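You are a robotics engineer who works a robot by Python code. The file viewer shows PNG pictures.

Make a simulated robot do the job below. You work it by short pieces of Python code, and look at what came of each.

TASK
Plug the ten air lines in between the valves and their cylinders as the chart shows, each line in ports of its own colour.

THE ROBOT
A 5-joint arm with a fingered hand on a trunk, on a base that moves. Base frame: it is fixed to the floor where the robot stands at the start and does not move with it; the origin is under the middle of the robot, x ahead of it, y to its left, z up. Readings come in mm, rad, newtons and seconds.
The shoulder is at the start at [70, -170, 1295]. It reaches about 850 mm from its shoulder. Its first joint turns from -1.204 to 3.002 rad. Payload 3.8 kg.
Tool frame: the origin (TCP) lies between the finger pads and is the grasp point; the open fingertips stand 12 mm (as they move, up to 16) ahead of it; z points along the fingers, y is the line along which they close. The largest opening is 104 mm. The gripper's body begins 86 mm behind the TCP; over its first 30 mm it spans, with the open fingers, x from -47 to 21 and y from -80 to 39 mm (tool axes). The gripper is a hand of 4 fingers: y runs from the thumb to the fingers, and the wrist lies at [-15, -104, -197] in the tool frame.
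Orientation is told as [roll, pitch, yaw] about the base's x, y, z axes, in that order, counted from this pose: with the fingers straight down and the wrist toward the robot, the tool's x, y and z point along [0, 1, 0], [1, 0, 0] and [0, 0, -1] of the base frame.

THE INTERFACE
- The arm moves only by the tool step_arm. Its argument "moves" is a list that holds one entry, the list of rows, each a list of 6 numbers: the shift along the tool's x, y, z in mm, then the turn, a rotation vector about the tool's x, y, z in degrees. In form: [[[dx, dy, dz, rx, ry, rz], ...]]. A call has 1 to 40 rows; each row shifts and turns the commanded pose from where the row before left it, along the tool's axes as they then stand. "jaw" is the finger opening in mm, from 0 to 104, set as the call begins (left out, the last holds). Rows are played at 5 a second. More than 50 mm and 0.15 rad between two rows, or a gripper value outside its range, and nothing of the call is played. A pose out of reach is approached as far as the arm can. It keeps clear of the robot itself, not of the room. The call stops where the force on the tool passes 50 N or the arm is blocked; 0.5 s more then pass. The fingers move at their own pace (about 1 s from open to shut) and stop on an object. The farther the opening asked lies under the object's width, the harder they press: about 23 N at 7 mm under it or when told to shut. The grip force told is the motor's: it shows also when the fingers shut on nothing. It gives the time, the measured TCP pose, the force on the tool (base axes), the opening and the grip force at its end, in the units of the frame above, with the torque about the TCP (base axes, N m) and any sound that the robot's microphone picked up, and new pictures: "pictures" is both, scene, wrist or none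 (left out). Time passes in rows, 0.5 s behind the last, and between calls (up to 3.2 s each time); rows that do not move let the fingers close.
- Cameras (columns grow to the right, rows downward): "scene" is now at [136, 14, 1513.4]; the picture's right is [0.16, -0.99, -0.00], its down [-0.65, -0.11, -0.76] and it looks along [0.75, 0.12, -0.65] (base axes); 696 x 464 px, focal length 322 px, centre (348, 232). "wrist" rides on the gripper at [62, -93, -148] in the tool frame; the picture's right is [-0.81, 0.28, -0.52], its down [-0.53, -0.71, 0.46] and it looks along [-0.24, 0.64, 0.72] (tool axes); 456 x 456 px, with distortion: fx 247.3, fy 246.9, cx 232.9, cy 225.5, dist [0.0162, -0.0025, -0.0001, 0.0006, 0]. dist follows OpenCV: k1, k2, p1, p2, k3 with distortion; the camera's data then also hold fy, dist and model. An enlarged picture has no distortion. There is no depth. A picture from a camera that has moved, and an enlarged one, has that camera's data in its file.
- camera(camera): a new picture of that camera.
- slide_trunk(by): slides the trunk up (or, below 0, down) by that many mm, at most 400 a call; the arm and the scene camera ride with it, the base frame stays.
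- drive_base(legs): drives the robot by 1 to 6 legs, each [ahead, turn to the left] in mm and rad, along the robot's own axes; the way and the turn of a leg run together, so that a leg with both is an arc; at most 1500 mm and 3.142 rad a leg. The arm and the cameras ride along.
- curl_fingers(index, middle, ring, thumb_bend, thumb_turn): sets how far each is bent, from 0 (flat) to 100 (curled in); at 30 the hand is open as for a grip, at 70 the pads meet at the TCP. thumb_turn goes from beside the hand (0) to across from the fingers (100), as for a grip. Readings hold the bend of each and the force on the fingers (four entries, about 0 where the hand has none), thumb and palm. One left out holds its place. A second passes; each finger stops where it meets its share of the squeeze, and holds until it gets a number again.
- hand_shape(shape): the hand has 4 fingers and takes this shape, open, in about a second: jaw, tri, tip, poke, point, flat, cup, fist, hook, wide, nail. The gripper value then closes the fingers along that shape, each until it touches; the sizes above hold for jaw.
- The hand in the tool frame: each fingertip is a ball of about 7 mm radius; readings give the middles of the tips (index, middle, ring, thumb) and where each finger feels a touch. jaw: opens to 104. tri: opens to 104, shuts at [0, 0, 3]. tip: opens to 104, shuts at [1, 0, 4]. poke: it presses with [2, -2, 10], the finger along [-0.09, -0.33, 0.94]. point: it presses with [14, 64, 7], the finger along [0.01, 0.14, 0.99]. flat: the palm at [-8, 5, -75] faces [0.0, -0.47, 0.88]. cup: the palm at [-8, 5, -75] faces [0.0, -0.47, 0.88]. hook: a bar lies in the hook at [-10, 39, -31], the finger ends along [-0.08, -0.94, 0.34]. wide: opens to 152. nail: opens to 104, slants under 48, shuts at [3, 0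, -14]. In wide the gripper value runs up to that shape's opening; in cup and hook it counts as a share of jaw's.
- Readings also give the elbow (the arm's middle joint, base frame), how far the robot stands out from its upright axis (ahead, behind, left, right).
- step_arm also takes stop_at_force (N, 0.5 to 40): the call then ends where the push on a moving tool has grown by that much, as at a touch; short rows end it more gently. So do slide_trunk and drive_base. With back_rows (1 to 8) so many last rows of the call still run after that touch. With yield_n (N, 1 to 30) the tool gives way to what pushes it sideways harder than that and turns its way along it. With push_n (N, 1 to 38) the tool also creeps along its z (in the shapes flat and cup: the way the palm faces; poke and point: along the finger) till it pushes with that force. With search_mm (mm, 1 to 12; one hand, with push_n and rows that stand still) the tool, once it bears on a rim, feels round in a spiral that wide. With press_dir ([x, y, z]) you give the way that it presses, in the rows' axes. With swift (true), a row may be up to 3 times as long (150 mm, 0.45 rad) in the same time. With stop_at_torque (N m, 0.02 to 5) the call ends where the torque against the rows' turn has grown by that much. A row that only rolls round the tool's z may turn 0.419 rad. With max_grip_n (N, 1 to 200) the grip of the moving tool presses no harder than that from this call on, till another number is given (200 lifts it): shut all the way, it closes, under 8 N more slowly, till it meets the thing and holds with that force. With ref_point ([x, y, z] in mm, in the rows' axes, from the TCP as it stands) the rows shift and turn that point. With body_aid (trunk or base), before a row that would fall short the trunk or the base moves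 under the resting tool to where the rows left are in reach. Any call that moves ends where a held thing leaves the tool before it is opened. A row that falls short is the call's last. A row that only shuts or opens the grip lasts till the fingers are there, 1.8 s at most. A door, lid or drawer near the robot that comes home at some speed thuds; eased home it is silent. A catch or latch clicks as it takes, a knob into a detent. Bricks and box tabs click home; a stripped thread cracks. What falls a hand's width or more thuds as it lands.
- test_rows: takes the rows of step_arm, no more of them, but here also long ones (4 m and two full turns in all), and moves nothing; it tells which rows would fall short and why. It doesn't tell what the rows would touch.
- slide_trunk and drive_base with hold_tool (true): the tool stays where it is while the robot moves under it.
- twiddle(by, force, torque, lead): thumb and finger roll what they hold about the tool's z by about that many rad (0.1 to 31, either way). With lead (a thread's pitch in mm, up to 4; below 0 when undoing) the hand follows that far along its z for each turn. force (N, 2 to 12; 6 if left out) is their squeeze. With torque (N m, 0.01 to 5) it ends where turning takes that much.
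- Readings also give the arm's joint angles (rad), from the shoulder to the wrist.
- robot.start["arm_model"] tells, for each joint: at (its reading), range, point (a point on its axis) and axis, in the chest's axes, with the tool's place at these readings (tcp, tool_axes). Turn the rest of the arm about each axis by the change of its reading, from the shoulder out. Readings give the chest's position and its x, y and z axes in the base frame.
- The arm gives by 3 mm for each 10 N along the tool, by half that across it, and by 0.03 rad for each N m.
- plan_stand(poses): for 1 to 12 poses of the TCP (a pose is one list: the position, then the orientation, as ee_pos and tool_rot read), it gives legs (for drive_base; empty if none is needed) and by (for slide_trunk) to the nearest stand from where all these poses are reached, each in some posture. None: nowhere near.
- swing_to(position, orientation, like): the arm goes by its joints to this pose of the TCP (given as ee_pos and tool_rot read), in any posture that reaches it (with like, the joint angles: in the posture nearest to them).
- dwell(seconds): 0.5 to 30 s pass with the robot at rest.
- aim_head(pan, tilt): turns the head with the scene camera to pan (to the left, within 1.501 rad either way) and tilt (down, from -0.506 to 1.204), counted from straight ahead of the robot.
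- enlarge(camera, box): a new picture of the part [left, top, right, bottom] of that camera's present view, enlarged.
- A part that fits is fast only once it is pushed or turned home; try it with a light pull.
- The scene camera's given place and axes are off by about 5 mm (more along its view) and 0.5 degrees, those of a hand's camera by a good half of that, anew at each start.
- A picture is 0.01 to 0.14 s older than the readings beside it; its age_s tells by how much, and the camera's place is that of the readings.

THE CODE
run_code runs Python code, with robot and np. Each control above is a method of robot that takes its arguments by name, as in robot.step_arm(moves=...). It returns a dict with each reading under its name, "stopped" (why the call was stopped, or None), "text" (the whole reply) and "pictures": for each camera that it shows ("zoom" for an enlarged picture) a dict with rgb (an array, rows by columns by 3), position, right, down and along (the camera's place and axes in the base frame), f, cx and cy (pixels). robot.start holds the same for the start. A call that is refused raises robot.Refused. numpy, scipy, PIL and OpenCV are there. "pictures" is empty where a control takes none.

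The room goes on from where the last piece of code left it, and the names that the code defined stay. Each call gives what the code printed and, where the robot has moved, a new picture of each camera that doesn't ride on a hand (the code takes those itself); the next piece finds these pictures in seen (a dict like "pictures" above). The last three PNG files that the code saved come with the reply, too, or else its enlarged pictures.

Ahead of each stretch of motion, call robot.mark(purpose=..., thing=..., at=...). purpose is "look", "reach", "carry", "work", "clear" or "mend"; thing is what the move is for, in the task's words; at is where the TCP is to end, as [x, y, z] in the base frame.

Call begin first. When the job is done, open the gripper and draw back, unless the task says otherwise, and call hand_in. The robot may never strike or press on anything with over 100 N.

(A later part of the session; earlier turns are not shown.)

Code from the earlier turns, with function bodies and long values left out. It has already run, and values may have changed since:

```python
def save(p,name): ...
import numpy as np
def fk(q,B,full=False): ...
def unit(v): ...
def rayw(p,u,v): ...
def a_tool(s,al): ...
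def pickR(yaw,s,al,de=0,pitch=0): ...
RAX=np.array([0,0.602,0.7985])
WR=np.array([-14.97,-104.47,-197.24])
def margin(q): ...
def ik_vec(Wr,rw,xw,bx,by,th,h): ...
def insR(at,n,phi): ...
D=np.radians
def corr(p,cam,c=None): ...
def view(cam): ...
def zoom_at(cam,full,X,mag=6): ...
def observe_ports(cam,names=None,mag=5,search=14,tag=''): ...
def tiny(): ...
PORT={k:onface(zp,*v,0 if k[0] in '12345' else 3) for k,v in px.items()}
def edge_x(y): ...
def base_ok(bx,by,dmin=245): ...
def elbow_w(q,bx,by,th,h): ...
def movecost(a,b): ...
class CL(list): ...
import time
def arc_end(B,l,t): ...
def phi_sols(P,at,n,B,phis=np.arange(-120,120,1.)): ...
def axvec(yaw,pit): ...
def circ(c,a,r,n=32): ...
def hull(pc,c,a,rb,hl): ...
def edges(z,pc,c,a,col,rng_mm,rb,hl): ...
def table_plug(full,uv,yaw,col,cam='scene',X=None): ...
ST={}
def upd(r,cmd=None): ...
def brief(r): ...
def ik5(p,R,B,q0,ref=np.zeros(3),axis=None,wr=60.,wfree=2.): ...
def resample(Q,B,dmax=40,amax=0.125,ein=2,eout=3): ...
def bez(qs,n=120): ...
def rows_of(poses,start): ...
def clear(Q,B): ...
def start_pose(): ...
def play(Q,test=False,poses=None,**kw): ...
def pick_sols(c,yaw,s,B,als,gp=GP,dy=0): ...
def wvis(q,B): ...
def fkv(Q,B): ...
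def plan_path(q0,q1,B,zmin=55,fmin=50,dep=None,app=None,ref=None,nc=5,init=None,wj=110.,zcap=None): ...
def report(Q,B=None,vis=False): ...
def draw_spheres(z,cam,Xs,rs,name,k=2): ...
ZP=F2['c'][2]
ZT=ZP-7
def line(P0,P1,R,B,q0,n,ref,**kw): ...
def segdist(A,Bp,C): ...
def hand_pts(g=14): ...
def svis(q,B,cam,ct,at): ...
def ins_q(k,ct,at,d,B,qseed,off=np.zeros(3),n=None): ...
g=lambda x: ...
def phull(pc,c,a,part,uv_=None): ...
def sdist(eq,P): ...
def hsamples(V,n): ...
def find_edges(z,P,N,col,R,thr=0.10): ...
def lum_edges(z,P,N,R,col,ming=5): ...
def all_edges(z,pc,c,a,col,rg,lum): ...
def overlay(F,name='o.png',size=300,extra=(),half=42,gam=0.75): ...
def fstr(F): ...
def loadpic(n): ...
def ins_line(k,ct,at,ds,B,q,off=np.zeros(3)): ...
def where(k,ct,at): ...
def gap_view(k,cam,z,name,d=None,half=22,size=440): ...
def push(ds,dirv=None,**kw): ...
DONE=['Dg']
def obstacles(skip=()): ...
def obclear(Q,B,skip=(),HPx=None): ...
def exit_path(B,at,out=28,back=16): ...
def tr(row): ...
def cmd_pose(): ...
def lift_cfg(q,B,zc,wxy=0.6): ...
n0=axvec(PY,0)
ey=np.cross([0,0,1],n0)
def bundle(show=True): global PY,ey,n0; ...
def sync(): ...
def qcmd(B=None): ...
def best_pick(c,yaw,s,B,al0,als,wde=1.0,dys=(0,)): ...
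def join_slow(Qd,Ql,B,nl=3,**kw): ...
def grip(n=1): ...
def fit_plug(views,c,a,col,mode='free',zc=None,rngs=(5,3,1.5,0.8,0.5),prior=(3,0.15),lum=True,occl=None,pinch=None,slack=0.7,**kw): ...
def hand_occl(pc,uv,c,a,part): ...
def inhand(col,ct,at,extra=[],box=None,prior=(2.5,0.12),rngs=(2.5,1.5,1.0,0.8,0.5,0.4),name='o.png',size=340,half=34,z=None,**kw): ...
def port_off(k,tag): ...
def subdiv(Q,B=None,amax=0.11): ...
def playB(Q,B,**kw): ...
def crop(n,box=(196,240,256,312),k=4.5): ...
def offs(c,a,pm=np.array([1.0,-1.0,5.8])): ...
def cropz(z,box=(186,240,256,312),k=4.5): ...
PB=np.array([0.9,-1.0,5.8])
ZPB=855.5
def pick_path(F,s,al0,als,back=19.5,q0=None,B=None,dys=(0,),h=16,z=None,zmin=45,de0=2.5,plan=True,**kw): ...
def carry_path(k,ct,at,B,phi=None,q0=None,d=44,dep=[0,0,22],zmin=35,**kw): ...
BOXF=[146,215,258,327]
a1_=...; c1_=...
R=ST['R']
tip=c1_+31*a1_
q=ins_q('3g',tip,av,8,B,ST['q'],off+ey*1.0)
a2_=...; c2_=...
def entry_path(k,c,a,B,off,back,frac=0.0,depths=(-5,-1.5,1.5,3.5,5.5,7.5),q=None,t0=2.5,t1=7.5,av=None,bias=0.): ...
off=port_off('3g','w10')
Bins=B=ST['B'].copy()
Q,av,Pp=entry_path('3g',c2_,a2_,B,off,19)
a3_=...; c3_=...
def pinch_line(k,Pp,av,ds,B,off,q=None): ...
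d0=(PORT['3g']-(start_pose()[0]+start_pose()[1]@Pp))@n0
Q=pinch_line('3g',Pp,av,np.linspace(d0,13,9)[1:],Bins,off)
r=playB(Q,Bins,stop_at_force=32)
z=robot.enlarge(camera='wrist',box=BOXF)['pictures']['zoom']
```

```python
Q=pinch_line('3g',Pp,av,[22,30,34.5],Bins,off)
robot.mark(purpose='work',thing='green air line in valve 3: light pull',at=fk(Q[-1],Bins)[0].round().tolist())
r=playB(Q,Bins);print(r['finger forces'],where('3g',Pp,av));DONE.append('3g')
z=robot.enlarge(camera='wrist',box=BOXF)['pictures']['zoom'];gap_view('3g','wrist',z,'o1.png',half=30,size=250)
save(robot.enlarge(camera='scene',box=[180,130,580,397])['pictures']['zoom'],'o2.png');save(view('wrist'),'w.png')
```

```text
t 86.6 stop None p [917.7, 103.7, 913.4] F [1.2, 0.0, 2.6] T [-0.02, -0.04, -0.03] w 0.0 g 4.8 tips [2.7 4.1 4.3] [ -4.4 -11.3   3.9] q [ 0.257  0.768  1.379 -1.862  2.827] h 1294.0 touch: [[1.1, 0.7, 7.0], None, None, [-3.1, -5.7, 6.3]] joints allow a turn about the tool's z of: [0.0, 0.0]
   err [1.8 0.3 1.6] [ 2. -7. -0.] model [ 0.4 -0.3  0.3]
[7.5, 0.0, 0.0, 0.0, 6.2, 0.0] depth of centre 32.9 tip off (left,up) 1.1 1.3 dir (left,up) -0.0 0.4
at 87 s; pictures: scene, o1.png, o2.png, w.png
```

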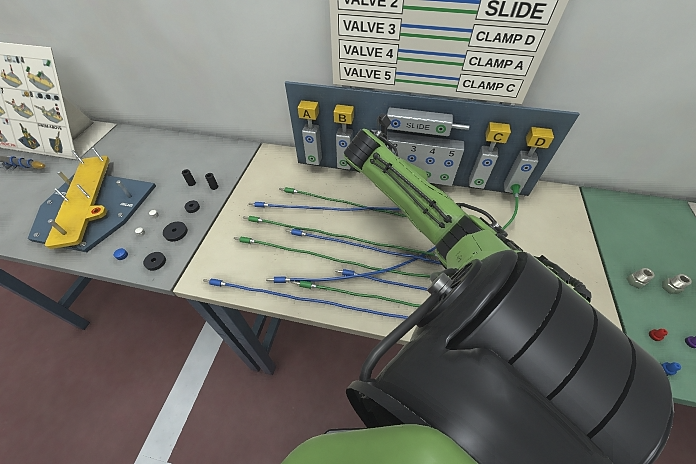

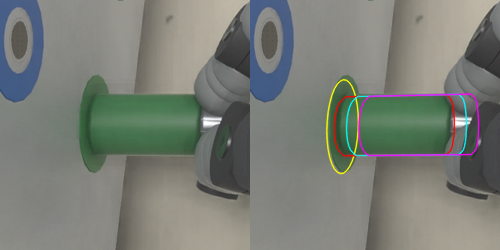

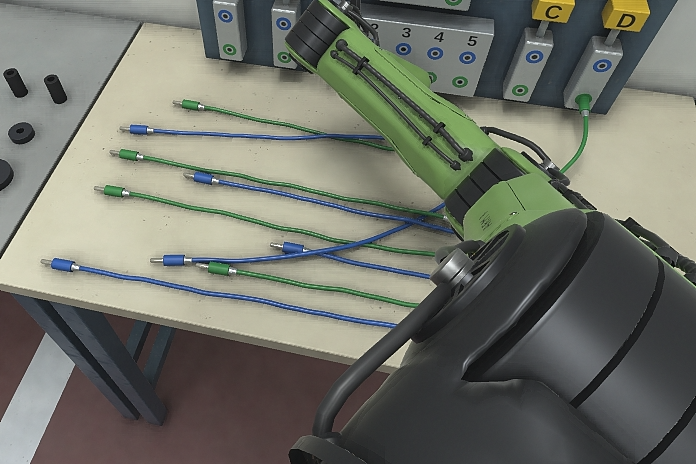

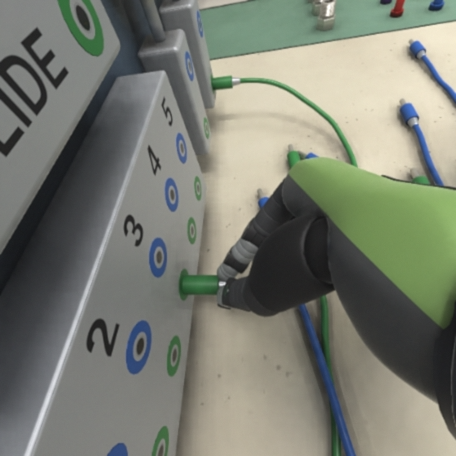

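```python
B=ST['B'];print(B)
Fb=dict(c=np.array([893.5,4.5,ZP]),a=axvec(D(-72.3),0),yaw=-72.3)
def show_picks(F,s,B,ths,als,hs=None,lim=9):
    c=F['c']-19.5*F['a'];c[2]=ZPB
    for h in (hs or [B[3]]):
        for th in ths:
            Bq=B.copy();Bq[2]=D(th);Bq[3]=h
            print(round(h),th,[(al,float(de),q.round(1).tolist(),round(float(obclear([q],Bq).min())),round(float(clear([q],Bq)[1][0]))) for al,de,q in pick_sols(c,F['yaw'],s,Bq,als,gp=PB) if abs(de)<lim])
def sens(k,at,B,q):
    qa=ins_q(k,PB,at,62,B,q);qb=ins_q(k,PB,at,15,B,qa);return np.abs(qb-qa).max().round(2),round(min(margin(qa),margin(qb)),2)
def show_ins(k,s,B,ths,als,hs=None):
    for h in (hs or [B[3]]):
        for th in ths:
            Bq=B.copy();Bq[2]=D(th);Bq[3]=h;o=[]
            for al in als:
                at=a_tool(s,D(al))
                for ph,q in phi_sols(PORT[k]-35*n0,at,n0,Bq):
                    q=ins_q(k,PB,at,30,Bq,q);o.append((al,float(ph),q.round(1).tolist(),*[float(x) for x in sens(k,at,Bq,q)],'ob',round(float(obclear([q],Bq).min())),'t/f',[round(float(x[0])) for x in clear([q],Bq)[:2]]))
            print(k,round(h),th,o)
show_picks(Fb,-1,B,[42,49,56,63],[25,32,40])
show_ins('Db',-1,B,[35,42,49,56,63],[28,38])
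```

```text
[ 184.4     17.2      1.097 1294.   ]
1294 42 []
1294 49 [(25, 2.32, [0.1, 0.7, 1.6, -1.3, 0.5], 24, 29)]
1294 56 [(32, 1.27, [-0.1, 0.8, 1.6, -1.3, 0.6], 14, 30)]
1294 63 [(32, 8.91, [-0.4, 1.0, 1.7, -1.3, 1.1], 19, 33), (40, 0.66, [-0.2, 0.9, 1.6, -1.4, 0.7], 5, 30)]
Db 1294 35 [(28, -66.0, [0.6, 0.6, 1.3, -1.6, -1.7], 0.26, 0.27, 'ob', 34, 't/f', [87, 8]), (28, -20.0, [-1.0, 2.1, 1.2, 0.4, 0.9], 0.27, 0.07, 'ob', 49, 't/f', [110, 8]), (38, -71.0, [0.4, 0.6, 1.4, -1.6, -1.8], 0.23, 0.37, 'ob', 30, 't/f', [82, 15]), (38, -21.0, [-0.9, 2.0, 1.4, 0.2, 0.7], 0.38, 0.16, 'ob', 49, 't/f', [110, 15])]
Db 1294 42 [(28, -75.0, [0.4, 0.7, 1.3, -1.7, -1.6], 0.24, 0.26, 'ob', 29, 't/f', [80, 8]), (28, -3.0, [-0.8, 1.8, 1.1, 0.7, 0.8], 0.36, 0.24, 'ob', 55, 't/f', [115, 8]), (38, -79.0, [0.3, 0.8, 1.5, -1.6, -1.7], 0.22, 0.35, 'ob', 26, 't/f', [76, 15])]
Db 1294 49 [(28, -84.0, [0.3, 0.9, 1.3, -1.7, -1.5], 0.22, 0.24, 'ob', 24, 't/f', [74, 8]), (28, 15.0, [-0.6, 1.5, 0.8, 1.1, 0.7], 0.41, 0.43, 'ob', 51, 't/f', [112, 8]), (38, -89.0, [0.1, 0.9, 1.4, -1.6, -1.6], 0.2, 0.32, 'ob', 22, 't/f', [71, 15]), (38, 34.0, [-0.3, 1.2, 0.5, 1.3, 0.6], 0.47, 0.24, 'ob', 46, 't/f', [108, 15])]
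Db 1294 56 [(28, -95.0, [0.1, 1.0, 1.3, -1.7, -1.4], 0.21, 0.23, 'ob', 19, 't/f', [68, 8]), (28, 23.0, [-0.5, 1.3, 0.4, 1.4, 0.7], 0.35, 0.18, 'ob', 49, 't/f', [111, 8]), (38, -100.0, [-0.1, 1.0, 1.4, -1.6, -1.4], 0.19, 0.29, 'ob', 17, 't/f', [65, 15])]
Db 1294 63 [(28, -106.0, [-0.1, 1.0, 1.2, -1.7, -1.3], 0.2, 0.22, 'ob', 14, 't/f', [56, 8]), (38, -111.0, [-0.3, 1.1, 1.3, -1.6, -1.3], 0.18, 0.27, 'ob', 10, 't/f', [51, 15])]
at 87 s; pictures: none, as the robot has not moved
```

```python
def mk(x,y,yaw): return dict(c=np.array([x,y,ZP]),a=axvec(D(yaw),0),yaw=yaw)
print('g1R');show_picks(mk(865,-64,-81),-1,B,[50,54,58,63],[22,28,34,42,50])
show_ins('4g',-1,B,[46,50,54,58,63],[30,42])
print('b1L');show_picks(mk(800,320,105),1,B,[50,54,58,63],[25,32,40])
show_ins('3b',1,B,[50,56,63],[32])
print('g1L');show_picks(mk(850,417,93),1,B,[50,54,58,63],[25,32,40])
show_ins('Ag',1,B,[50,56,63],[32])
```

```text
g1R
1294 50 [(28, 4.08, [-0.1, 0.8, 1.7, -1.4, 0.8], 87, 57), (34, -4.22, [0.0, 0.8, 1.6, -1.5, 0.5], 79, 50)]
1294 54 [(28, 8.08, [-0.3, 1.0, 1.7, -1.3, 1.0], 89, 60), (34, 2.19, [-0.2, 0.9, 1.7, -1.4, 0.8], 80, 56)]
1294 58 [(34, 7.12, [-0.4, 1.0, 1.7, -1.4, 1.1], 82, 59), (42, -1.9, [-0.2, 0.9, 1.6, -1.5, 0.7], 67, 54)]
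1294 63 [(42, 5.92, [-0.4, 1.0, 1.7, -1.5, 1.1], 71, 55), (50, -4.06, [-0.3, 1.0, 1.6, -1.6, 0.7], 55, 51)]
4g 1294 46 [(30, -53.0, [0.6, 0.5, 1.2, -1.6, -1.4], 0.26, 0.36, 'ob', -8, 't/f', [33, 10]), (42, -55.0, [0.4, 0.5, 1.4, -1.5, -1.5], 0.23, 0.47, 'ob', -7, 't/f', [28, 18])]
4g 1294 50 [(30, -57.0, [0.5, 0.5, 1.2, -1.6, -1.4], 0.25, 0.33, 'ob', -11, 't/f', [30, 10]), (42, -59.0, [0.4, 0.6, 1.4, -1.5, -1.5], 0.22, 0.44, 'ob', -9, 't/f', [25, 18])]
4g 1294 54 [(30, -62.0, [0.5, 0.6, 1.2, -1.6, -1.4], 0.25, 0.3, 'ob', -12, 't/f', [26, 10]), (30, -20.0, [-1.1, 2.1, 1.4, 0.0, 1.1], 0.25, 0.0, 'ob', -3, 't/f', [46, 10]), (42, -64.0, [0.3, 0.6, 1.4, -1.5, -1.4], 0.22, 0.41, 'ob', -10, 't/f', [22, 18]), (42, -26.0, [-1.1, 2.1, 1.6, -0.3, 0.9], 0.21, 0.0, 'ob', -6, 't/f', [44, 18]), (42, 19.0, [-0.4, 1.2, 1.4, 0.3, 0.4], 0.71, 0.5, 'ob', 14, 't/f', [48, 18])]
4g 1294 58 [(30, -67.0, [0.4, 0.7, 1.2, -1.6, -1.3], 0.24, 0.28, 'ob', -12, 't/f', [22, 10]), (30, -9.0, [-0.9, 1.7, 1.4, 0.1, 0.9], 0.29, 0.13, 'ob', 3, 't/f', [50, 10]), (30, 17.0, [-0.6, 1.4, 1.3, 0.4, 0.7], 0.29, 0.13, 'ob', 12, 't/f', [49, 10]), (30, 41.0, [-0.2, 1.0, 0.8, 1.0, 0.6], 0.83, 0.24, 'ob', 24, 't/f', [42, 10]), (42, -69.0, [0.3, 0.7, 1.4, -1.6, -1.4], 0.22, 0.37, 'ob', -12, 't/f', [18, 18]), (42, -17.0, [-0.9, 1.7, 1.6, -0.2, 0.7], 0.18, 0.14, 'ob', -2, 't/f', [47, 18]), (42, -11.0, [-0.9, 1.7, 1.6, -0.2, 0.7], 0.18, 0.14, 'ob', -2, 't/f', [47, 18])]
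4g 1294 63 [(30, -73.0, [0.4, 0.7, 1.2, -1.7, -1.3], 0.23, 0.25, 'ob', -11, 't/f', [17, 10]), (30, 55.0, [0.0, 0.9, 0.3, 1.4, 0.7], 0.43, 0.0, 'ob', -4, 't/f', [22, 10]), (42, -75.0, [0.2, 0.8, 1.4, -1.6, -1.4], 0.21, 0.34, 'ob', -9, 't/f', [14, 18])]
b1L
1294 50 []
1294 54 []
1294 58 []
1294 63 []
3b 1294 50 [(32, 21.0, [0.5, 0.6, 1.5, -1.8, 2.4], 0.21, 0.09, 'ob', 34, 't/f', [92, 24]), (32, 64.0, [-1.0, 2.1, 1.6, -0.1, -1.4], 0.2, 0.09, 'ob', 19, 't/f', [71, 24])]
3b 1294 56 [(32, 13.0, [0.4, 0.7, 1.5, -1.9, 2.5], 0.21, 0.03, 'ob', 36, 't/f', [95, 24]), (32, 79.0, [-0.8, 1.6, 1.5, 0.1, -1.7], 0.57, 0.16, 'ob', 13, 't/f', [60, 24])]
3b 1294 63 [(32, 3.0, [0.3, 0.8, 1.5, -2.0, 2.5], 0.19, 0.0, 'ob', 39, 't/f', [97, 24])]
g1L
1294 50 [(25, 2.93, [0.7, 0.2, 1.0, -0.9, 0.9], 200, 31), (32, -3.64, [0.6, 0.2, 1.1, -0.8, 1.0], 182, 34)]
1294 54 [(25, 0.08, [0.6, 0.3, 1.1, -0.9, 1.0], 200, 30), (32, -5.45, [0.5, 0.3, 1.1, -0.8, 1.0], 182, 35)]
1294 58 [(25, -2.53, [0.5, 0.3, 1.2, -0.9, 1.1], 201, 33), (32, -6.96, [0.4, 0.4, 1.2, -0.8, 1.1], 183, 35)]
1294 63 [(25, -5.38, [0.4, 0.4, 1.2, -0.9, 1.2], 202, 35), (32, -8.44, [0.3, 0.5, 1.3, -0.8, 1.3], 184, 38)]
Ag 1294 50 [(32, 53.0, [0.8, 0.2, 0.9, -1.3, 2.7], 0.33, 0.3, 'ob', 180, 't/f', [29, 24])]
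Ag 1294 56 [(32, 48.0, [0.7, 0.3, 1.0, -1.4, 2.7], 0.3, 0.26, 'ob', 183, 't/f', [31, 24])]
Ag 1294 63 [(32, 41.0, [0.7, 0.4, 1.0, -1.5, 2.7], 0.28, 0.24, 'ob', 188, 't/f', [35, 24])]
at 87 s; pictures: none, as the robot has not moved
```

```python
def hand_pts(g=14):
    ch=[[((1,g,5.5),7),((3,g+7,-14),8.5),((7,g+20,-32),9.5),((10,30,-66),12)],[((-11,30,-66),12),((-10,19,-25),9.5),((-10,-5,-29),8.5),((-9,-4,-47),7)],[((-31,28,-68),12),((-27,15,-29),9),((-26,-9,-34),8.5),((-25,-7,-54),7)],
        [((1,-g-1,5.5),8.3),((0,-g-10,-16),10.5),((0,-38,-45),14),((0,-36,-90),21)],[((0,15,-80),22),((-5,-30,-115),28),((-15,-65,-145),38),((-15,-104,-197),55)],[((-28,15,-80),20),((-22,-30,-115),27)],[((20,-90,-175),10),((62,-93,-156),12),((62,-93,-156),21)]]
    P=[];Rr=[]
    for c in ch:
        for (a,ra),(b,rb) in zip(c[:-1],c[1:]):
            n=max(2,int(np.linalg.norm(np.subtract(a,b))/(0.8*ra))+1)
            for t in np.linspace(0,1,n): P.append(np.array(a)*(1-t)+np.array(b)*t);Rr.append(ra*(1-t)+rb*t)
    return np.array(P),np.array(Rr)
HP2,HR2=hand_pts(14);HPC=hand_pts(11)
HS_=[((1,16,5.5),7),((1,-17,5.5),8.3),((3,24,-14),9),((7,37,-32),10),((-10,19,-25),9.5),((-27,15,-29),9),((-26,-9,-34),8.5),((10,30,-66),13),((-33,28,-68),13),((-12,-15,-100),36),((0,-27,-16),10.5),((0,-40,-50),15),((0,-40,-90),22),((62,-93,-156),22),((-15,-65,-145),40),((-15,-104,-197),58)]
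HP=np.array([h[0] for h in HS_],float);HR=np.array([h[1] for h in HS_],float)
def ob2(q,B):
    o=obclear([q],B)[0][1:].reshape(-1,6);return round(float(o[:,:3].min())),round(float(o[:,3:].min()))
def show_ins(k,s,B,ths,als,hs=None,smax=0.45):
    for h in (hs or [B[3]]):
        for th in ths:
            Bq=B.copy();Bq[2]=D(th);Bq[3]=h;o=[]
            for al in als:
                at=a_tool(s,D(al))
                for ph,q in phi_sols(PORT[k]-35*n0,at,n0,Bq):
                    q=ins_q(k,PB,at,29,Bq,q);se=sens(k,at,Bq,q)
                    if se[0]<smax and se[1]>0.04: o.append(f"al{al} ph{ph:.0f} {q.round(1)} m{se[1]} ob{ob2(q,Bq)} t/f{[round(float(x[0])) for x in clear([q],Bq)[:2]]}")
            print(k,round(h),th,' | '.join(o))
show_ins('4g',-1,B,[30,40,50],[30,45],hs=[1294,1400,1470])
print('g1R');show_picks(mk(865,-64,-81),-1,B,[30,40,50,60],[22,28,34,42],hs=[1400,1470])
```

```text
4g 1294 30 al30 ph-40 [ 0.8  0.2  1.  -1.4 -1.5] m0.48 ob(1, -5) t/f[39, 13] | al45 ph-41 [ 0.6  0.2  1.3 -1.3 -1.7] m0.58 ob(4, -7) t/f[39, 21]
4g 1294 40 al30 ph-48 [ 0.7  0.4  1.1 -1.5 -1.5] m0.4 ob(-3, -7) t/f[38, 13] | al45 ph-49 [ 0.5  0.4  1.4 -1.4 -1.6] m0.56 ob(2, -5) t/f[33, 21]
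4g 1294 50 al30 ph-57 [ 0.5  0.5  1.2 -1.6 -1.4] m0.33 ob(-6, -7) t/f[31, 13] | al45 ph-59 [ 0.4  0.6  1.4 -1.5 -1.5] m0.47 ob(-5, -10) t/f[26, 21]
4g 1400 30 al45 ph-40 [ 0.6  0.2  1.  -0.9 -1.7] m0.56 ob(5, -8) t/f[39, 21]
4g 1400 40 al30 ph-45 [ 0.7  0.3  0.8 -1.1 -1.4] m0.64 ob(-2, -6) t/f[38, 13] | al45 ph-46 [ 0.5  0.3  1.1 -1.  -1.5] m0.73 ob(3, -6) t/f[35, 21]
4g 1400 50 al30 ph-54 [ 0.5  0.5  0.9 -1.2 -1.3] m0.67 ob(-5, -9) t/f[34, 13] | al45 ph-53 [ 0.3  0.5  1.1 -1.1 -1.4] m0.84 ob(0, -8) t/f[30, 21]
4g 1470 30 
4g 1470 40 al45 ph-43 [ 0.5  0.3  0.7 -0.7 -1.5] m0.52 ob(4, -6) t/f[37, 21]
4g 1470 50 al45 ph-49 [ 0.4  0.4  0.8 -0.8 -1.4] m0.67 ob(2, -5) t/f[33, 21]
g1R
1400 30 []
1400 40 []
1400 50 [(22, -1.06, [-0.0, 0.7, 1.3, -1.0, 0.7], 97, 54), (28, -8.74, [0.1, 0.6, 1.2, -1.2, 0.5], 85, 48)]
1400 60 [(22, 4.16, [-0.4, 0.9, 1.4, -1.0, 1.1], 98, 60), (28, 0.54, [-0.3, 0.8, 1.4, -1.1, 1.0], 88, 56), (34, -4.8, [-0.2, 0.8, 1.3, -1.2, 0.8], 78, 55)]
1470 30 []
1470 40 []
1470 50 [(22, -8.25, [0.2, 0.6, 0.9, -0.9, 0.5], 94, 47)]
1470 60 [(22, -1.85, [-0.1, 0.7, 1.0, -0.8, 0.9], 96, 56), (28, -6.98, [-0.0, 0.7, 1.0, -0.9, 0.7], 85, 52)]
at 87 s; pictures: none, as the robot has not moved
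```

```python
lib16='''
def mkgrid(B0,xs=np.arange(5,281,30.),ys=np.arange(-103,331,30.),ths=np.radians(np.arange(-45,115,4.)),hs=np.arange(1174,1480,60.)):
    xs=np.unique(np.r_[xs,B0[0]]);ys=np.unique(np.r_[ys,B0[1]]);ths=np.unique(np.r_[ths,B0[2]]);hs=np.unique(np.r_[hs,B0[3]])
    G=np.array(np.meshgrid(xs,ys,ths,hs,indexing='ij')).reshape(4,-1);return G[:,base_ok(G[0],G[1])|((G[0]==B0[0])&(G[1]==B0[1]))]
def hand_ob(p,R,done):
    P=[];Rr=[]
    for k in done:
        for d,dz,rr in ((7,0,7),(19,0,7),(31,0,5),(45,-1,3),(60,-4,3),(78,-10,3)): P.append(PORT[k]-d*n0+[0,0,dz]);Rr.append(rr)
    X=p+HP2@R.T;o=(np.linalg.norm(X[:,None]-np.array(P)[None],axis=2)-HR2[:,None]-np.array(Rr)[None]).min(0).reshape(-1,6)
    return o[:,:3].min(),o[:,3:].min(),(X[:,2]-HR2-ZT).min()
def qcost(q,m,G):
    ex,ey_,ez=elbow_w(q,*G);ok=(m>0.08)&(q[...,2]>0.5)&(q[...,1]>-0.05)&((ez>ZT+125)|(ex<edge_x(ey_)-90))&(ex<890)
    return np.where(ok,3*np.clip(0.3-m,0,1)+0.6*np.clip(q[...,1]-1.2,0,9)+np.clip(0.8-q[...,2],0,1)*2,np.inf)
def pick_map(F,s,al,G,done,de0=1.5):
    c=F['c']-19.5*F['a'];c[2]=ZPB+1;best=np.full(G.shape[1],np.inf);par=np.zeros(G.shape[1]);Q=np.zeros((G.shape[1],5))
    for de in (-4,-2,0,2,4):
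        R=pickR(D(F['yaw']),s,D(al),D((de+de0)*s));p=c-R@PB;rg,ho,_=hand_ob(p,R,done)
        if rg<2: continue
        for q,oop,m in ik_vec(p+R@WR,R@RAX,R[:,0],*G):
            cc=np.where(np.abs(oop)<0.022,qcost(q,m,G)+abs(de)*0.06+np.abs(oop)*3+0.04*max(0,3-ho),np.inf);u=cc<best;best=np.where(u,cc,best);par[u]=de;Q[u]=q[u]
    return best,par,Q
def ins_map(k,s,al,G,done,phis=None):
    at=a_tool(s,D(al));best=np.full(G.shape[1],np.inf);par=np.zeros(G.shape[1]);Q=np.zeros((G.shape[1],5))
    for ph in (phis if phis is not None else (np.arange(-90,31,3.) if s<0 else np.arange(-12,85,3.))):
        R=insR(at,n0,D(ph));R2=insR(at,n0,D(ph+2));P=lambda d,R:PORT[k]-d*n0-R@PB
        rg,ho,tb=hand_ob(P(29,R),R,done);ho=min(ho,hand_ob(P(55,R),R,done)[1])
        if rg<1 or tb<14: continue
        c0=0.05*max(0,8-rg)+0.05*max(0,3-ho)+0.02*max(0,abs(ph)-70)
        A=ik_vec(P(40,R)+R@WR,R@RAX,R[:,0],*G);A1=ik_vec(P(66,R)+R@WR,R@RAX,R[:,0],*G);A2=ik_vec(P(14,R)+R@WR,R@RAX,R[:,0],*G);A3=ik_vec(P(40,R2)+R2@WR,R2@RAX,R2[:,0],*G)
        for a,a1,a2,a3 in zip(A,A1,A2,A3):
            sl=np.abs(a3[1]-a[1])/2+1e-6;drift=np.abs(a2[1]-a1[1])/sl
            cc=np.where((np.abs(a[1])<sl*1.6)&(drift<14)&(sl>0.004),np.maximum(qcost(a1[0],a1[2],G),qcost(a2[0],a2[2],G))+c0+0.02*drift,np.inf);u=cc<best;best=np.where(u,cc,best);par[u]=ph;Q[u]=a[0][u]
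    return best,par,Q
def plan_ops(B0,ops,K=700,G=None,done=None):
    """ops: (plug, s, alphas, port). alpha is shared by the pick and its port."""
    G=mkgrid(B0) if G is None else G;done=list(DONE if done is None else done)
    prev=np.array(B0,float)[:,None];pc=np.zeros(1);trail=[[]]
    def step(prev,pc,c,w=1.0):
        idx=np.nonzero(np.isfinite(c))[0]
        if len(idx)==0: return None
        if len(idx)>9000:
            near=movecost(prev[:,:40,None],G[:,idx][:,None,:]).min(0)+c[idx];idx=idx[np.argsort(near)[:9000]]
        tot=np.empty(len(idx));bk=np.empty(len(idx),int)
        for s in range(0,len(idx),1500):
            M=w*movecost(prev[:,:,None],G[:,idx[s:s+1500]][:,None,:])+pc[:,None];tot[s:s+1500]=M.min(0);bk[s:s+1500]=M.argmin(0)
        tot+=c[idx];o=np.argsort(tot)[:K];return idx[o],tot[o],bk[o]
    for F,s,als,k in ops:
        cand=[]
        for al in als:
            c1,p1,Q1=pick_map(F,s,al,G,done);a=step(prev,pc,c1+0.01*abs(al-38))
            if a is None: continue
            c2,p2,Q2=ins_map(k,s,al,G,done);b=step(G[:,a[0]],a[1],c2,2.0)
            if b is None: continue
            for i,t,j in zip(*b): cand.append((t,i,trail[a[2][j]]+[(k,al,a[0][j],p1[a[0][j]],Q1[a[0][j]],i,p2[i],Q2[i],t)]))
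        if not cand: print('none for',k);break
        cand.sort(key=lambda x:x[0]);seen_=set();cand=[x for x in cand if not(x[1] in seen_ or seen_.add(x[1]))][:K]
        prev=G[:,[x[1] for x in cand]];pc=np.array([x[0] for x in cand]);trail=[x[2] for x in cand];done.append(k)
    fb=lambda i:f"({G[0,i]:.0f},{G[1,i]:.0f},{np.degrees(G[2,i]):.0f}deg,{G[3,i]:.0f})"
    for k,al,i,de,q1,j,ph,q2,t in trail[0]: print(k,'al',al,'pick',fb(i),'de',de,q1.round(1),'| port',fb(j),'phi',ph,q2.round(1),round(t,2))
    return [(k,al,G[:,i],G[:,j],ph) for k,al,i,de,q1,j,ph,q2,t in trail[0]]
'''
exec(lib16)
t0=time.time()
pl=plan_ops(ST['B'],[(Fb,-1,[28,34,40],'Db'),(mk(865,-64,-81),-1,[28,36,44],'4g'),(mk(800,320,105),1,[26,33,40],'3b'),(mk(850,417,93),1,[26,33,40],'Ag')]);print(time.time()-t0)
```

```text
Db al 28 pick (184,17,55deg,1354) de 0.0 [ 0.   0.7  1.4 -1.2  0.6] | port (184,17,55deg,1354) phi -90.0 [ 0.1  0.9  1.2 -1.6 -1.4] 1.65
4g al 36 pick (245,107,71deg,1474) de 4.0 [-0.6  0.8  1.2 -0.9  1.2] | port (245,107,71deg,1474) phi -18.0 [-0.8  1.   1.2  0.   0.2] 4.4
3b al 26 pick (245,107,71deg,1474) de -4.0 [-0.3  0.6  1.3 -0.3  1.5] | port (245,107,71deg,1474) phi -12.0 [-0.2  0.8  1.3 -1.7  2.7] 5.08
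Ag al 26 pick (245,107,71deg,1474) de 0.0 [ 0.   0.5  1.  -0.5  1.5] | port (245,107,71deg,1474) phi 24.0 [ 0.3  0.5  0.9 -1.3  2.8] 5.67
151.40320587158203
at 87 s; pictures: none, as the robot has not moved
```

```python
Bh=np.array([245,107,D(71),1474.])
show_picks(Fb,-1,Bh,[47,55,63,71],[24,28,32,36,42])
show_ins('Db',-1,Bh,[39,47,55,63,71],[28,38],smax=0.6)
show_ins('4g',-1,Bh,[63,67,71,75],[30,38],smax=0.8)
show_picks(mk(865,-64,-81),-1,Bh,[55,63,71],[24,28,32,36,42])
```

```text
1474 47 []
1474 55 [(24, -5.18, [-0.2, 0.7, 1.2, -0.8, 0.7], 23, 23)]
1474 63 [(24, -3.44, [-0.4, 0.8, 1.2, -0.7, 1.0], 24, 26), (28, -5.93, [-0.4, 0.7, 1.2, -0.8, 0.9], 18, 26)]
1474 71 [(24, -2.9, [-0.6, 0.8, 1.2, -0.7, 1.2], 25, 29), (28, -4.31, [-0.5, 0.8, 1.2, -0.8, 1.1], 19, 26), (32, -6.21, [-0.5, 0.8, 1.2, -0.8, 1.0], 14, 24), (36, -8.7, [-0.4, 0.8, 1.1, -0.9, 1.0], 8, 24)]
Db 1474 39 al28 ph-73 [ 0.1  0.7  1.1 -1.2 -1.5] m0.76 ob(37, 42) t/f[84, 12] | al38 ph-74 [ 0.   0.7  1.2 -1.1 -1.5] m0.89 ob(37, 40) t/f[82, 19]
Db 1474 47 al28 ph-79 [ 0.   0.8  1.1 -1.2 -1.3] m0.74 ob(36, 38) t/f[79, 12] | al38 ph-79 [-0.2  0.8  1.2 -1.1 -1.3] m0.87 ob(36, 36) t/f[78, 19]
Db 1474 55 al28 ph-87 [-0.1  0.8  1.  -1.2 -1.2] m0.73 ob(33, 33) t/f[75, 12] | al38 ph-86 [-0.3  0.8  1.1 -1.1 -1.2] m0.73 ob(33, 32) t/f[75, 19]
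Db 1474 63 al28 ph-94 [-0.2  0.8  0.9 -1.2 -1.1] m0.73 ob(29, 28) t/f[71, 12] | al38 ph-93 [-0.4  0.9  1.  -1.1 -1. ] m0.61 ob(30, 27) t/f[72, 19] | al38 ph-6 [-0.7  1.   0.4  1.   0.1] m0.14 ob(51, 57) t/f[113, 19]
Db 1474 71 al28 ph-101 [-0.3  0.8  0.7 -1.1 -1. ] m0.52 ob(25, 23) t/f[65, 12] | al38 ph-100 [-0.5  0.8  0.9 -1.1 -1. ] m0.54 ob(26, 23) t/f[66, 19]
4g 1474 63 al30 ph-70 [ 0.1  0.6  0.9 -1.2 -1.1] m0.73 ob(-13, -5) t/f[21, 13] | al38 ph-68 [-0.1  0.7  1.1 -1.1 -1.1] m0.83 ob(-11, -7) t/f[21, 19]
4g 1474 67 al30 ph-74 [ 0.   0.7  0.9 -1.2 -1. ] m0.71 ob(-11, -2) t/f[19, 13] | al38 ph-72 [-0.1  0.7  1.1 -1.1 -1. ] m0.8 ob(-11, -4) t/f[19, 19] | al38 ph-9 [-0.7  1.   1.1  0.2  0.1] m0.37 ob(13, 10) t/f[47, 19] | al38 ph17 [-0.3  0.8  0.4  1.   0.1] m0.12 ob(20, 24) t/f[44, 19]
4g 1474 71 al30 ph-79 [ 0.   0.7  0.8 -1.2 -1. ] m0.7 ob(-11, 1) t/f[16, 13] | al30 ph0 [-0.7  1.   0.9  0.5  0.3] m0.26 ob(15, 16) t/f[50, 13] | al30 ph7 [-0.6  0.9  0.6  0.8  0.3] m0.24 ob(18, 22) t/f[47, 13] | al38 ph-76 [-0.1  0.7  1.  -1.2 -1. ] m0.78 ob(-11, -2) t/f[16, 19] | al38 ph-19 [-0.8  1.   1.2 -0.   0.2] m0.29 ob(10, 5) t/f[45, 19]
4g 1474 75 al30 ph-83 [-0.   0.7  0.7 -1.2 -1. ] m0.6 ob(-11, 0) t/f[13, 13] | al30 ph-13 [-0.9  1.   1.1  0.2  0.4] m0.18 ob(11, 9) t/f[46, 13] | al30 ph12 [-0.5  0.8  0.3  1.   0.3] m0.05 ob(19, 23) t/f[46, 13] | al38 ph-81 [-0.2  0.7  0.9 -1.2 -1. ] m0.76 ob(-12, 0) t/f[14, 19] | al38 ph-25 [-0.9  1.   1.2 -0.1  0.2] m0.22 ob(9, 1) t/f[43, 19]
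1474 55 [(24, -4.38, [-0.4, 0.7, 1.2, -0.8, 0.9], 93, 53), (28, -7.09, [-0.3, 0.7, 1.2, -0.9, 0.8], 87, 49)]
1474 63 [(24, -3.21, [-0.6, 0.8, 1.2, -0.8, 1.2], 93, 53), (28, -4.76, [-0.5, 0.8, 1.2, -0.8, 1.1], 87, 55), (32, -6.83, [-0.5, 0.8, 1.2, -0.9, 1.0], 80, 53)]
1474 71 [(24, -2.96, [-0.7, 0.8, 1.2, -0.7, 1.4], 94, 57), (28, -3.6, [-0.7, 0.8, 1.2, -0.8, 1.4], 88, 55), (32, -4.7, [-0.6, 0.8, 1.2, -0.8, 1.3], 82, 55), (36, -6.29, [-0.6, 0.8, 1.2, -0.9, 1.2], 75, 52)]
at 87 s; pictures: none, as the robot has not moved
```

```python
def exit_path(B,at,out=30,back=10,P0=None):
    p,R=start_pose();e=np.cross([0,1,0],at);e=unit(e if e[2]>0 else -e);dv=-(R@e)*out-n0*back;P=p+R@PB
    q0=ik5(P,R,B,ST['q'],PB)
    return np.r_[[q0],line(P,P+dv,R,B,q0,10,PB)],dv
def leave_to(qa,at,B,out=26,back=8,zmin=50,fmin=45,**kw):
    Qe,dv=exit_path(B,at,out,back)
    Qd=np.r_[Qe[:-1],plan_path(Qe[-1],qa,B,dep=unit(dv)*10+[0,0,6],zmin=zmin,fmin=fmin,ref=PB,**kw)]
    return np.r_[Qe[1:2],resample(Qd[1:],B,amax=0.14,ein=2,eout=2)]
def check(Q,B=None):
    B=ST['B'] if B is None else B;z,f,e=clear(Q,B);o=obclear(Q,B).min(1);t=play(Q,test=True).strip()
    print('rows',len(Q),'\n table',z.round().astype(int).tolist(),'\n face',f.round().astype(int).tolist(),'\n plugs',o.round().astype(int).tolist(),'\n elbow',e.min().round(),t);return t.startswith('every')
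def mark(p,thing,Q,B=None): robot.mark(purpose=p,thing=thing,at=fk(Q[-1],ST['B'] if B is None else B)[0].round().tolist())
B=ST['B']
Ql,c,Rg=pick_path(Fb,-1,38,[36,38,40],back=4,plan=False,h=24)
print(ob2(Ql[0],B),ob2(Ql[-1],B))
Q=leave_to(Ql[0],av,B,app=[0,0,14])
ok=check(Q);tiny()
```

```text
pick al 40 de 2.49 dy 0 q [-0.26  0.98  1.59 -1.36  0.81] pinch [892.3   8.3 856.1]
(32, 30) (27, 22)
rows 22 
 table [50, 62, 81, 80, 77, 71, 68, 68, 67, 64, 59, 55, 52, 50, 48, 45, 42, 38, 35, 33, 29, 21] 
 face [22, 25, 31, 36, 41, 44, 47, 49, 50, 48, 47, 46, 46, 45, 45, 45, 45, 44, 41, 36, 31, 29] 
 plugs [-2, 6, 23, 22, 18, 15, 14, 17, 23, 28, 31, 35, 40, 47, 53, 59, 63, 57, 51, 44, 36, 30] 
 elbow 215.0 every row is in reach
at 87 s; pictures: scene, t.png
```

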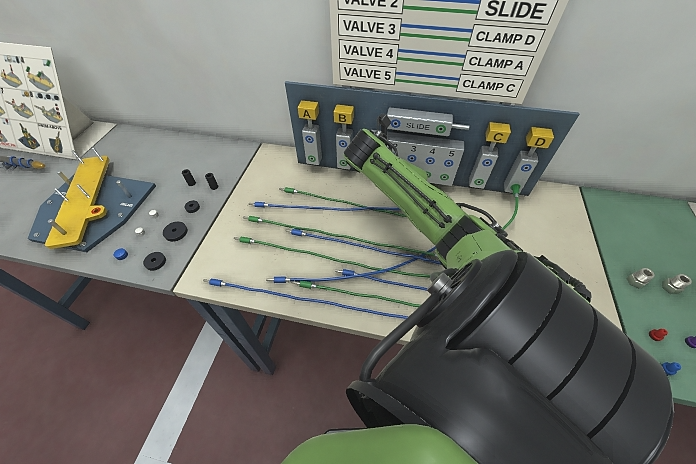

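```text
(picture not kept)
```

```python
mark('reach','blue air line, right plug',Ql)
r=play(Q,jaw=27,max_grip_n=200)
def wrist_plug(F,col,S=None,rngs=(6,4,2.5,1.5,1,0.7,0.5),prior=([4,4,0.8],0.2),name='o1.png'):
    W=view('wrist');v=[('wrist',zoom_at('wrist',W,F['c'],3.2))];save(W,'w.png')
    if S is not None: v.append(('scene',zoom_at('scene',S,F['c'])))
    c=F['c'].copy();G_=fit_plug(v,c,F['a'],col,rngs=rngs,prior=prior,occl=lambda pc,uv,c,a,k:hand_occl(pc,uv,c,a,k),mode='table',zc=ZP,wz=0.8,wp=15);print(fstr(G_),G_['off'],'moved',(G_['c']-F['c']).round(1));overlay(G_,name,300);return G_
HPC=hand_pts(18)
F=wrist_plug(Fb,'b')
```

```text
t 91.4 stop None p [893.1, 11.2, 884.7] F [0.2, 0.8, -0.2] T [-0.01, -0.05, 0.01] w 26.8 g 0.0 tips [-0.1 21.5  3.2] [ -0.4 -21.9   3.2] q [-0.276  1.021  1.646 -1.426  0.836] h 1294.0 joints allow a turn about the tool's z of: [0.0, 0.0]
   err [ 1.2 -0.4 -0.4] [ 2. -1. -1.] model [-0.2  0.3 -0.1]
c [893.9   9.6 857.4] yaw -70.4 pit 0.2 n [103] med [0.04] [] moved [0.4 5.1 0.1]
at 91 s; pictures: scene, w.png, o1.png
```

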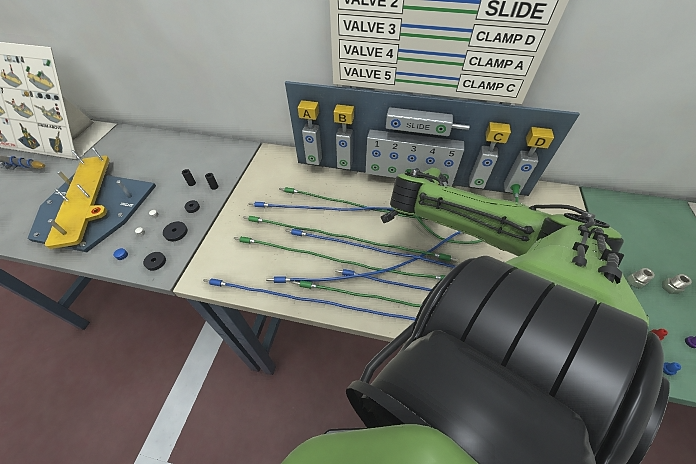

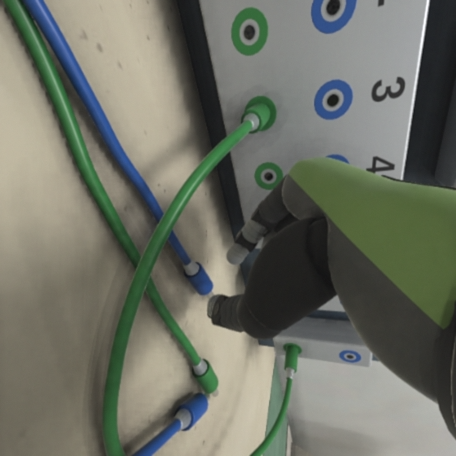

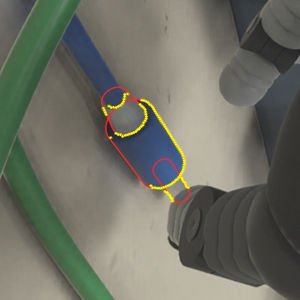

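```python
def descend(F,s,al0,als,back,thing,de0=1.2,jaw=None,z=None,dys=(0,),purpose='reach',**kw):
    B=ST['B'];Ql,c,Rg=pick_path(F,s,al0,als,back=back,plan=False,h=13,de0=de0,z=z,dys=dys);q0=qcmd()
    Qa=resample(bez([q0,Ql[0]]),B,dmax=14,amax=0.09,ein=0,eout=0);Q=np.r_[Qa,Ql[[6,11,14,16]]]
    mark(purpose,thing,Q);r=play(Q,**({'jaw':jaw} if jaw else {}),**kw);print('pinch',(ST['p']+ST['R']@PB).round(1),'aim',c.round(1),r['finger forces']);return r
W=view('wrist');w_=corr(W,'wrist')
def wplug(W,uv,yaw,col):
    o,d=rayw(corr(W,'wrist'),*uv);X=o+d*(ZP-o[2])/d[2]
    G_=fit_plug([('wrist',zoom_at('wrist',W,X,4))],X,axvec(D(yaw),0),col,rngs=(6,4,2.5,1.5,1,0.7,0.5),prior=([5,5,0.8],0.3),mode='table',zc=ZP,wz=1.5,wp=20);print(fstr(G_));return G_
g1R=wplug(W,(206,377),-81,'g');b3R=wplug(W,(192,409),-45,'b')
r=descend(F,-1,40,[38,39,40,41,42,43,44],4,'blue air line, right plug')
if r['stopped'] is None and r['contact_force'][2]<12:
    r=grip()
    at=ST['R'].T@F['a'];ct=ST['R'].T@(F['c']-ST['p'])+[0,-1.5,0]
    BOXP=[184,232,264,312]
    c_,a_,Fh=inhand('b',ct,at,name='o1.png',pinch=ST['p']+ST['R']@np.array([1,-2,5.8]),prior=(2,0.1),box=BOXP,size=400,half=28);zA=Fh['views'][0][1];print(offs(c_,a_))
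```

```text
c [863.9 -59.7 857.4] yaw -81.8 pit -0.1 n [120] med [0.07]
c [839.4 -57.4 858. ] yaw -46.3 pit -4.4 n [114] med [0.06]
pick al 42 de -0.38 dy 0 q [-0.21  0.95  1.57 -1.37  0.71] pinch [892.6  13.4 855.5]
t 92.9 stop None p [893.5, 15.8, 860.7] F [0.8, 0.0, 1.4] T [-0.02, 0.0, 0.02] w 26.9 g 0.2 tips [-0.1 21.5  3.2] [ -0.4 -21.9   3.2] q [-0.213  0.953  1.564 -1.368  0.709] h 1294.0 touch: [[3.1, 22.5, 12.6], None, None, None] joints allow a turn about the tool's z of: [0.0, 0.0]
   err [ 1.  -0.9  0.3] [ 0. -3. -4.] model [-0.1  1.   0.1]
pinch [893.6  12.4 855.8] aim [892.6  13.4 855.5] [0.7, 0.1, 0.1, 0.1, 0.1, 0.0]
t 93.6 stop None p [893.4, 17.1, 860.8] F [0.0, -0.6, 2.0] T [-0.02, -0.05, 0.01] w 10.8 g 0.0 tips [ 1.2 13.   5.3] [  0.4 -14.1   2.9] q [-0.213  0.955  1.564 -1.37   0.709] h 1294.1 mean force: [0.37, -0.16, 1.04] touch: [[3.0, 14.0, 12.1], None, None, [0.9, -7.0, 3.4]] joints allow a turn about the tool's z of: [0.0, 0.0] [2.8, 0.1, 0.0, 0.0, 0.4, 0.1]
in hand c [-4.1  -0.8   7.42] a [-0.743 -0.004  0.669] tip [-27.1  -0.9  28.2] n [63] [0.03] off [] tip sd [0.24 0.73]
alpha 42.0 out -2.2 along 4.9 y 0.2
at 94 s; pictures: scene, o1.png
```

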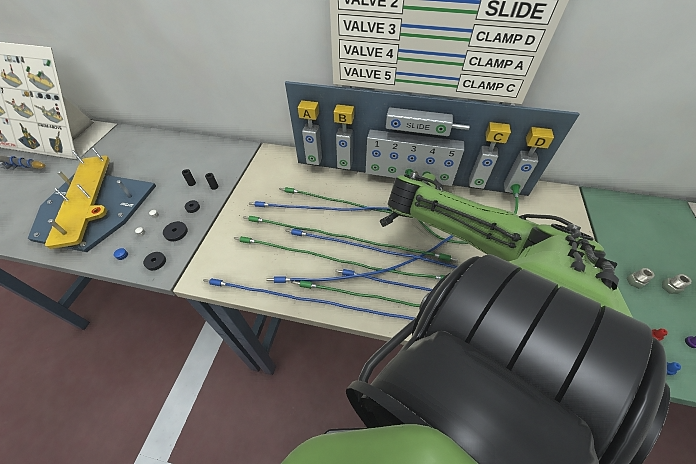

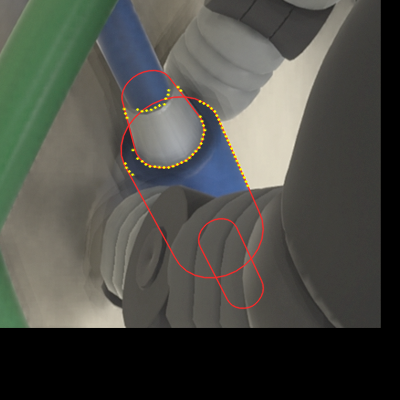

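```python
cmd=ST['cmd'];r=robot.dwell(seconds=0.5);upd(r,cmd);print(brief(r),r['finger forces'])
c_,a_,Fh=inhand('b',c_,a_,name='o1.png',pinch=ST['p']+ST['R']@np.array([1,-2,5.8]),prior=(2,0.1),box=BOXP,size=400,half=28);zA=Fh['views'][0][1];print(offs(c_,a_))
```

```text
t 94.1 stop None p [893.2, 16.4, 862.5] F [0.4, 0.2, 2.6] T [0.0, -0.04, 0.02] w 8.6 g 20.8 tips [ 2.1 10.2  4.3] [  1.8 -12.8   2.6] q [-0.213  0.955  1.566 -1.37   0.71 ] h 1294.2 mean force: [1.05, -0.54, 2.69] touch: [[1.8, 6.5, 5.0], None, None, [1.0, -7.1, 4.4]] [19.1, 0.0, 0.0, 0.0, 16.3, 0.0]
in hand c [-2.99 -2.57 10.18] a [-0.75   0.026  0.661] tip [-26.2  -1.8  30.7] n [48] [0.07] off [] tip sd [0.42 0.9 ]
alpha 41.4 out 0.7 along 5.9 y -1.6
at 94 s; pictures: scene, o1.png
```

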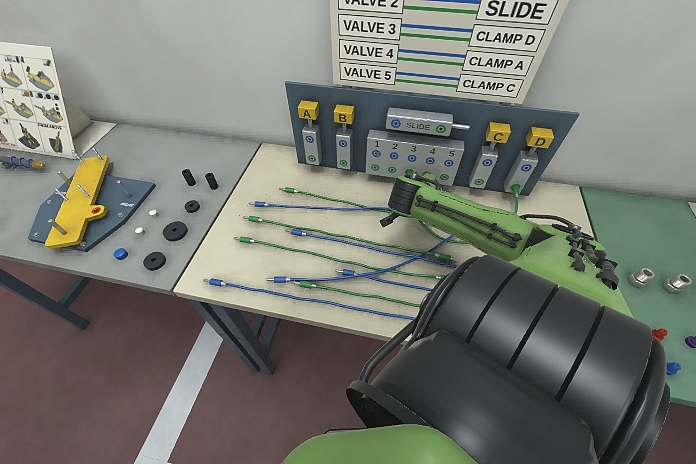

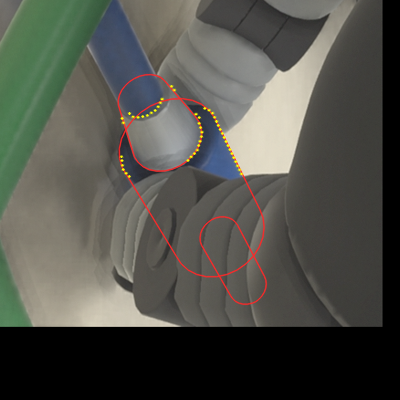

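```python
ct,at=c_,a_;B=ST['B'];q0=qcmd()
qa=lift_cfg(q0,B,82,wxy=0.8);qm=ik5(ST['p']+ST['R']@PB+[0,0,22],ST['R'],B,q0,PB)
print(qa,fk(qa,B)[0],fk(qa,B)[1]@at)
for t in (0,5,10,15):
    Bq=B-[0,0,D(t),0];p,R=fk(qa,Bq);print(t,p.round(),ob2(qa,Bq),clear([qa],Bq)[1].round(),((PORT['3g']-p-R@(ct+31*at))@n0).round())
Q=resample(bez([q0,qm,qa]),B,dmax=30,ein=2,eout=1);ok=check(Q);tiny()
```

```text
[-0.206  1.088  1.692 -1.535  0.665] [910.929  20.905 945.648] [ 0.369 -0.918  0.149]
0 [911.  21. 946.] (57, 63) [11.] 37.0
5 [908. -43. 946.] (98, 101) [14.] 47.0
10 [ 900. -105.  946.] (57, 56) [23.] 62.0
15 [ 887. -168.  946.] (39, 30) [38.] 83.0
rows 5 
 table [5, 22, 46, 70, 82] 
 face [27, 24, 19, 14, 11] 
 plugs [16, 21, 34, 49, 57] 
 elbow 249.0 every row is in reach
at 94 s; pictures: scene, t.png
```

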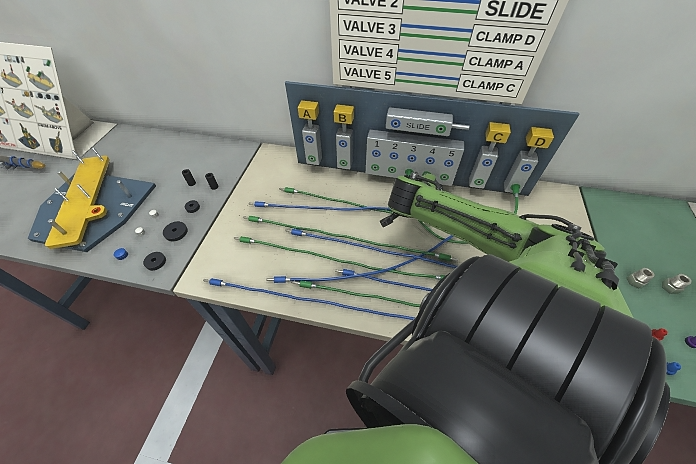

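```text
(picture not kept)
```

```python
qa=ik5(np.array([872,0,938.]),fk(qa,B)[1],B,qa,PB);print(qa,fk(qa,B)[1]@at)
for t in (0,5,10,15):
    Bq=B-[0,0,D(t),0];p,R=fk(qa,Bq);print(t,p.round(),ob2(qa,Bq),[x.round() for x in clear([qa],Bq)[:2]])
Q=resample(bez([q0,qm,qa]),B,dmax=30,ein=2,eout=1)
if check(Q):
    robot.mark(purpose='carry',thing='blue air line to clamp D',at=(PORT['Db']-48*n0).round().tolist())
    r=play(Q,max_grip_n=17);print(r['finger forces'])
    r=robot.drive_base(legs=[[0,float(D(-15))]]);upd(r);print(brief(r),r['finger forces']);sync()
    S=view('scene');zs=zoom_at('scene',S,ST['p'])
    c1_,a1_,F1=inhand('b',ct,at,name='o1.png',pinch=ST['p']+ST['R']@np.array([1,-2,5.8]),prior=(2,0.12),box=BOXP,size=400,half=28);print(offs(c1_,a1_));save(view('wrist'),'w.png')
```

```text
[-0.374  1.145  1.847 -1.632  0.82 ] [ 0.359 -0.917  0.176]
0 [871.   4. 942.] (73, 69) [array([78.]), array([52.])]
5 [867. -56. 942.] (112, 103) [array([78.]), array([56.])]
10 [ 858. -115.  942.] (74, 56) [array([78.]), array([66.])]
15 [ 844. -174.  942.] (71, 44) [array([78.]), array([81.])]
rows 5 
 table [5, 21, 45, 67, 78] 
 face [28, 30, 36, 46, 52] 
 plugs [17, 24, 42, 60, 69] 
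 elbow 249.0 every row is in reach
t 95.9 stop None p [871.4, 3.3, 943.1] F [0.1, -0.3, -0.3] T [0.01, 0.01, -0.02] w 9.1 g 7.7 tips [ 0.8 11.2  4.5] [  1.  -13.    3.2] q [-0.374  1.145  1.85  -1.637  0.817] h 1295.3 touch: [[0.5, 6.2, 4.9], None, None, [1.5, -7.8, 3.9]] joints allow a turn about the tool's z of: [0.0, 0.0]
   err [ 0.2 -0.7  0.7] [-2.  0. -2.] model [-0.6  0.5  0.8]
[7.1, 0.0, 0.1, 0.1, 6.7, 0.1]
t 97.8 stop None p [844.5, -173.0, 943.1] F [0.7, 0.2, -0.8] T [0.01, 0.03, 0.01] w 9.3 g 7.5 tips [ 0.8 11.2  4.5] [  0.  -12.9   2.6] q [-0.37   1.143  1.848 -1.637  0.813] h 1295.3 touch: [[1.4, 6.4, 4.1], None, None, [1.0, -9.0, 4.3]] [6.8, 0.0, 0.0, 0.0, 6.8, 0.0]
   sync: meas-cmd [-0.7 -1.7  0.9] [-1.  1. -1.]
in hand c [-2.11 -2.49  7.74] a [-0.88  -0.024  0.474] tip [-29.4  -3.2  22.4] n [69] [0.06] off [] tip sd [0.28 0.99]
alpha 28.3 out 0.2 along 3.7 y -1.5
at 98 s; pictures: scene, o1.png, w.png
```

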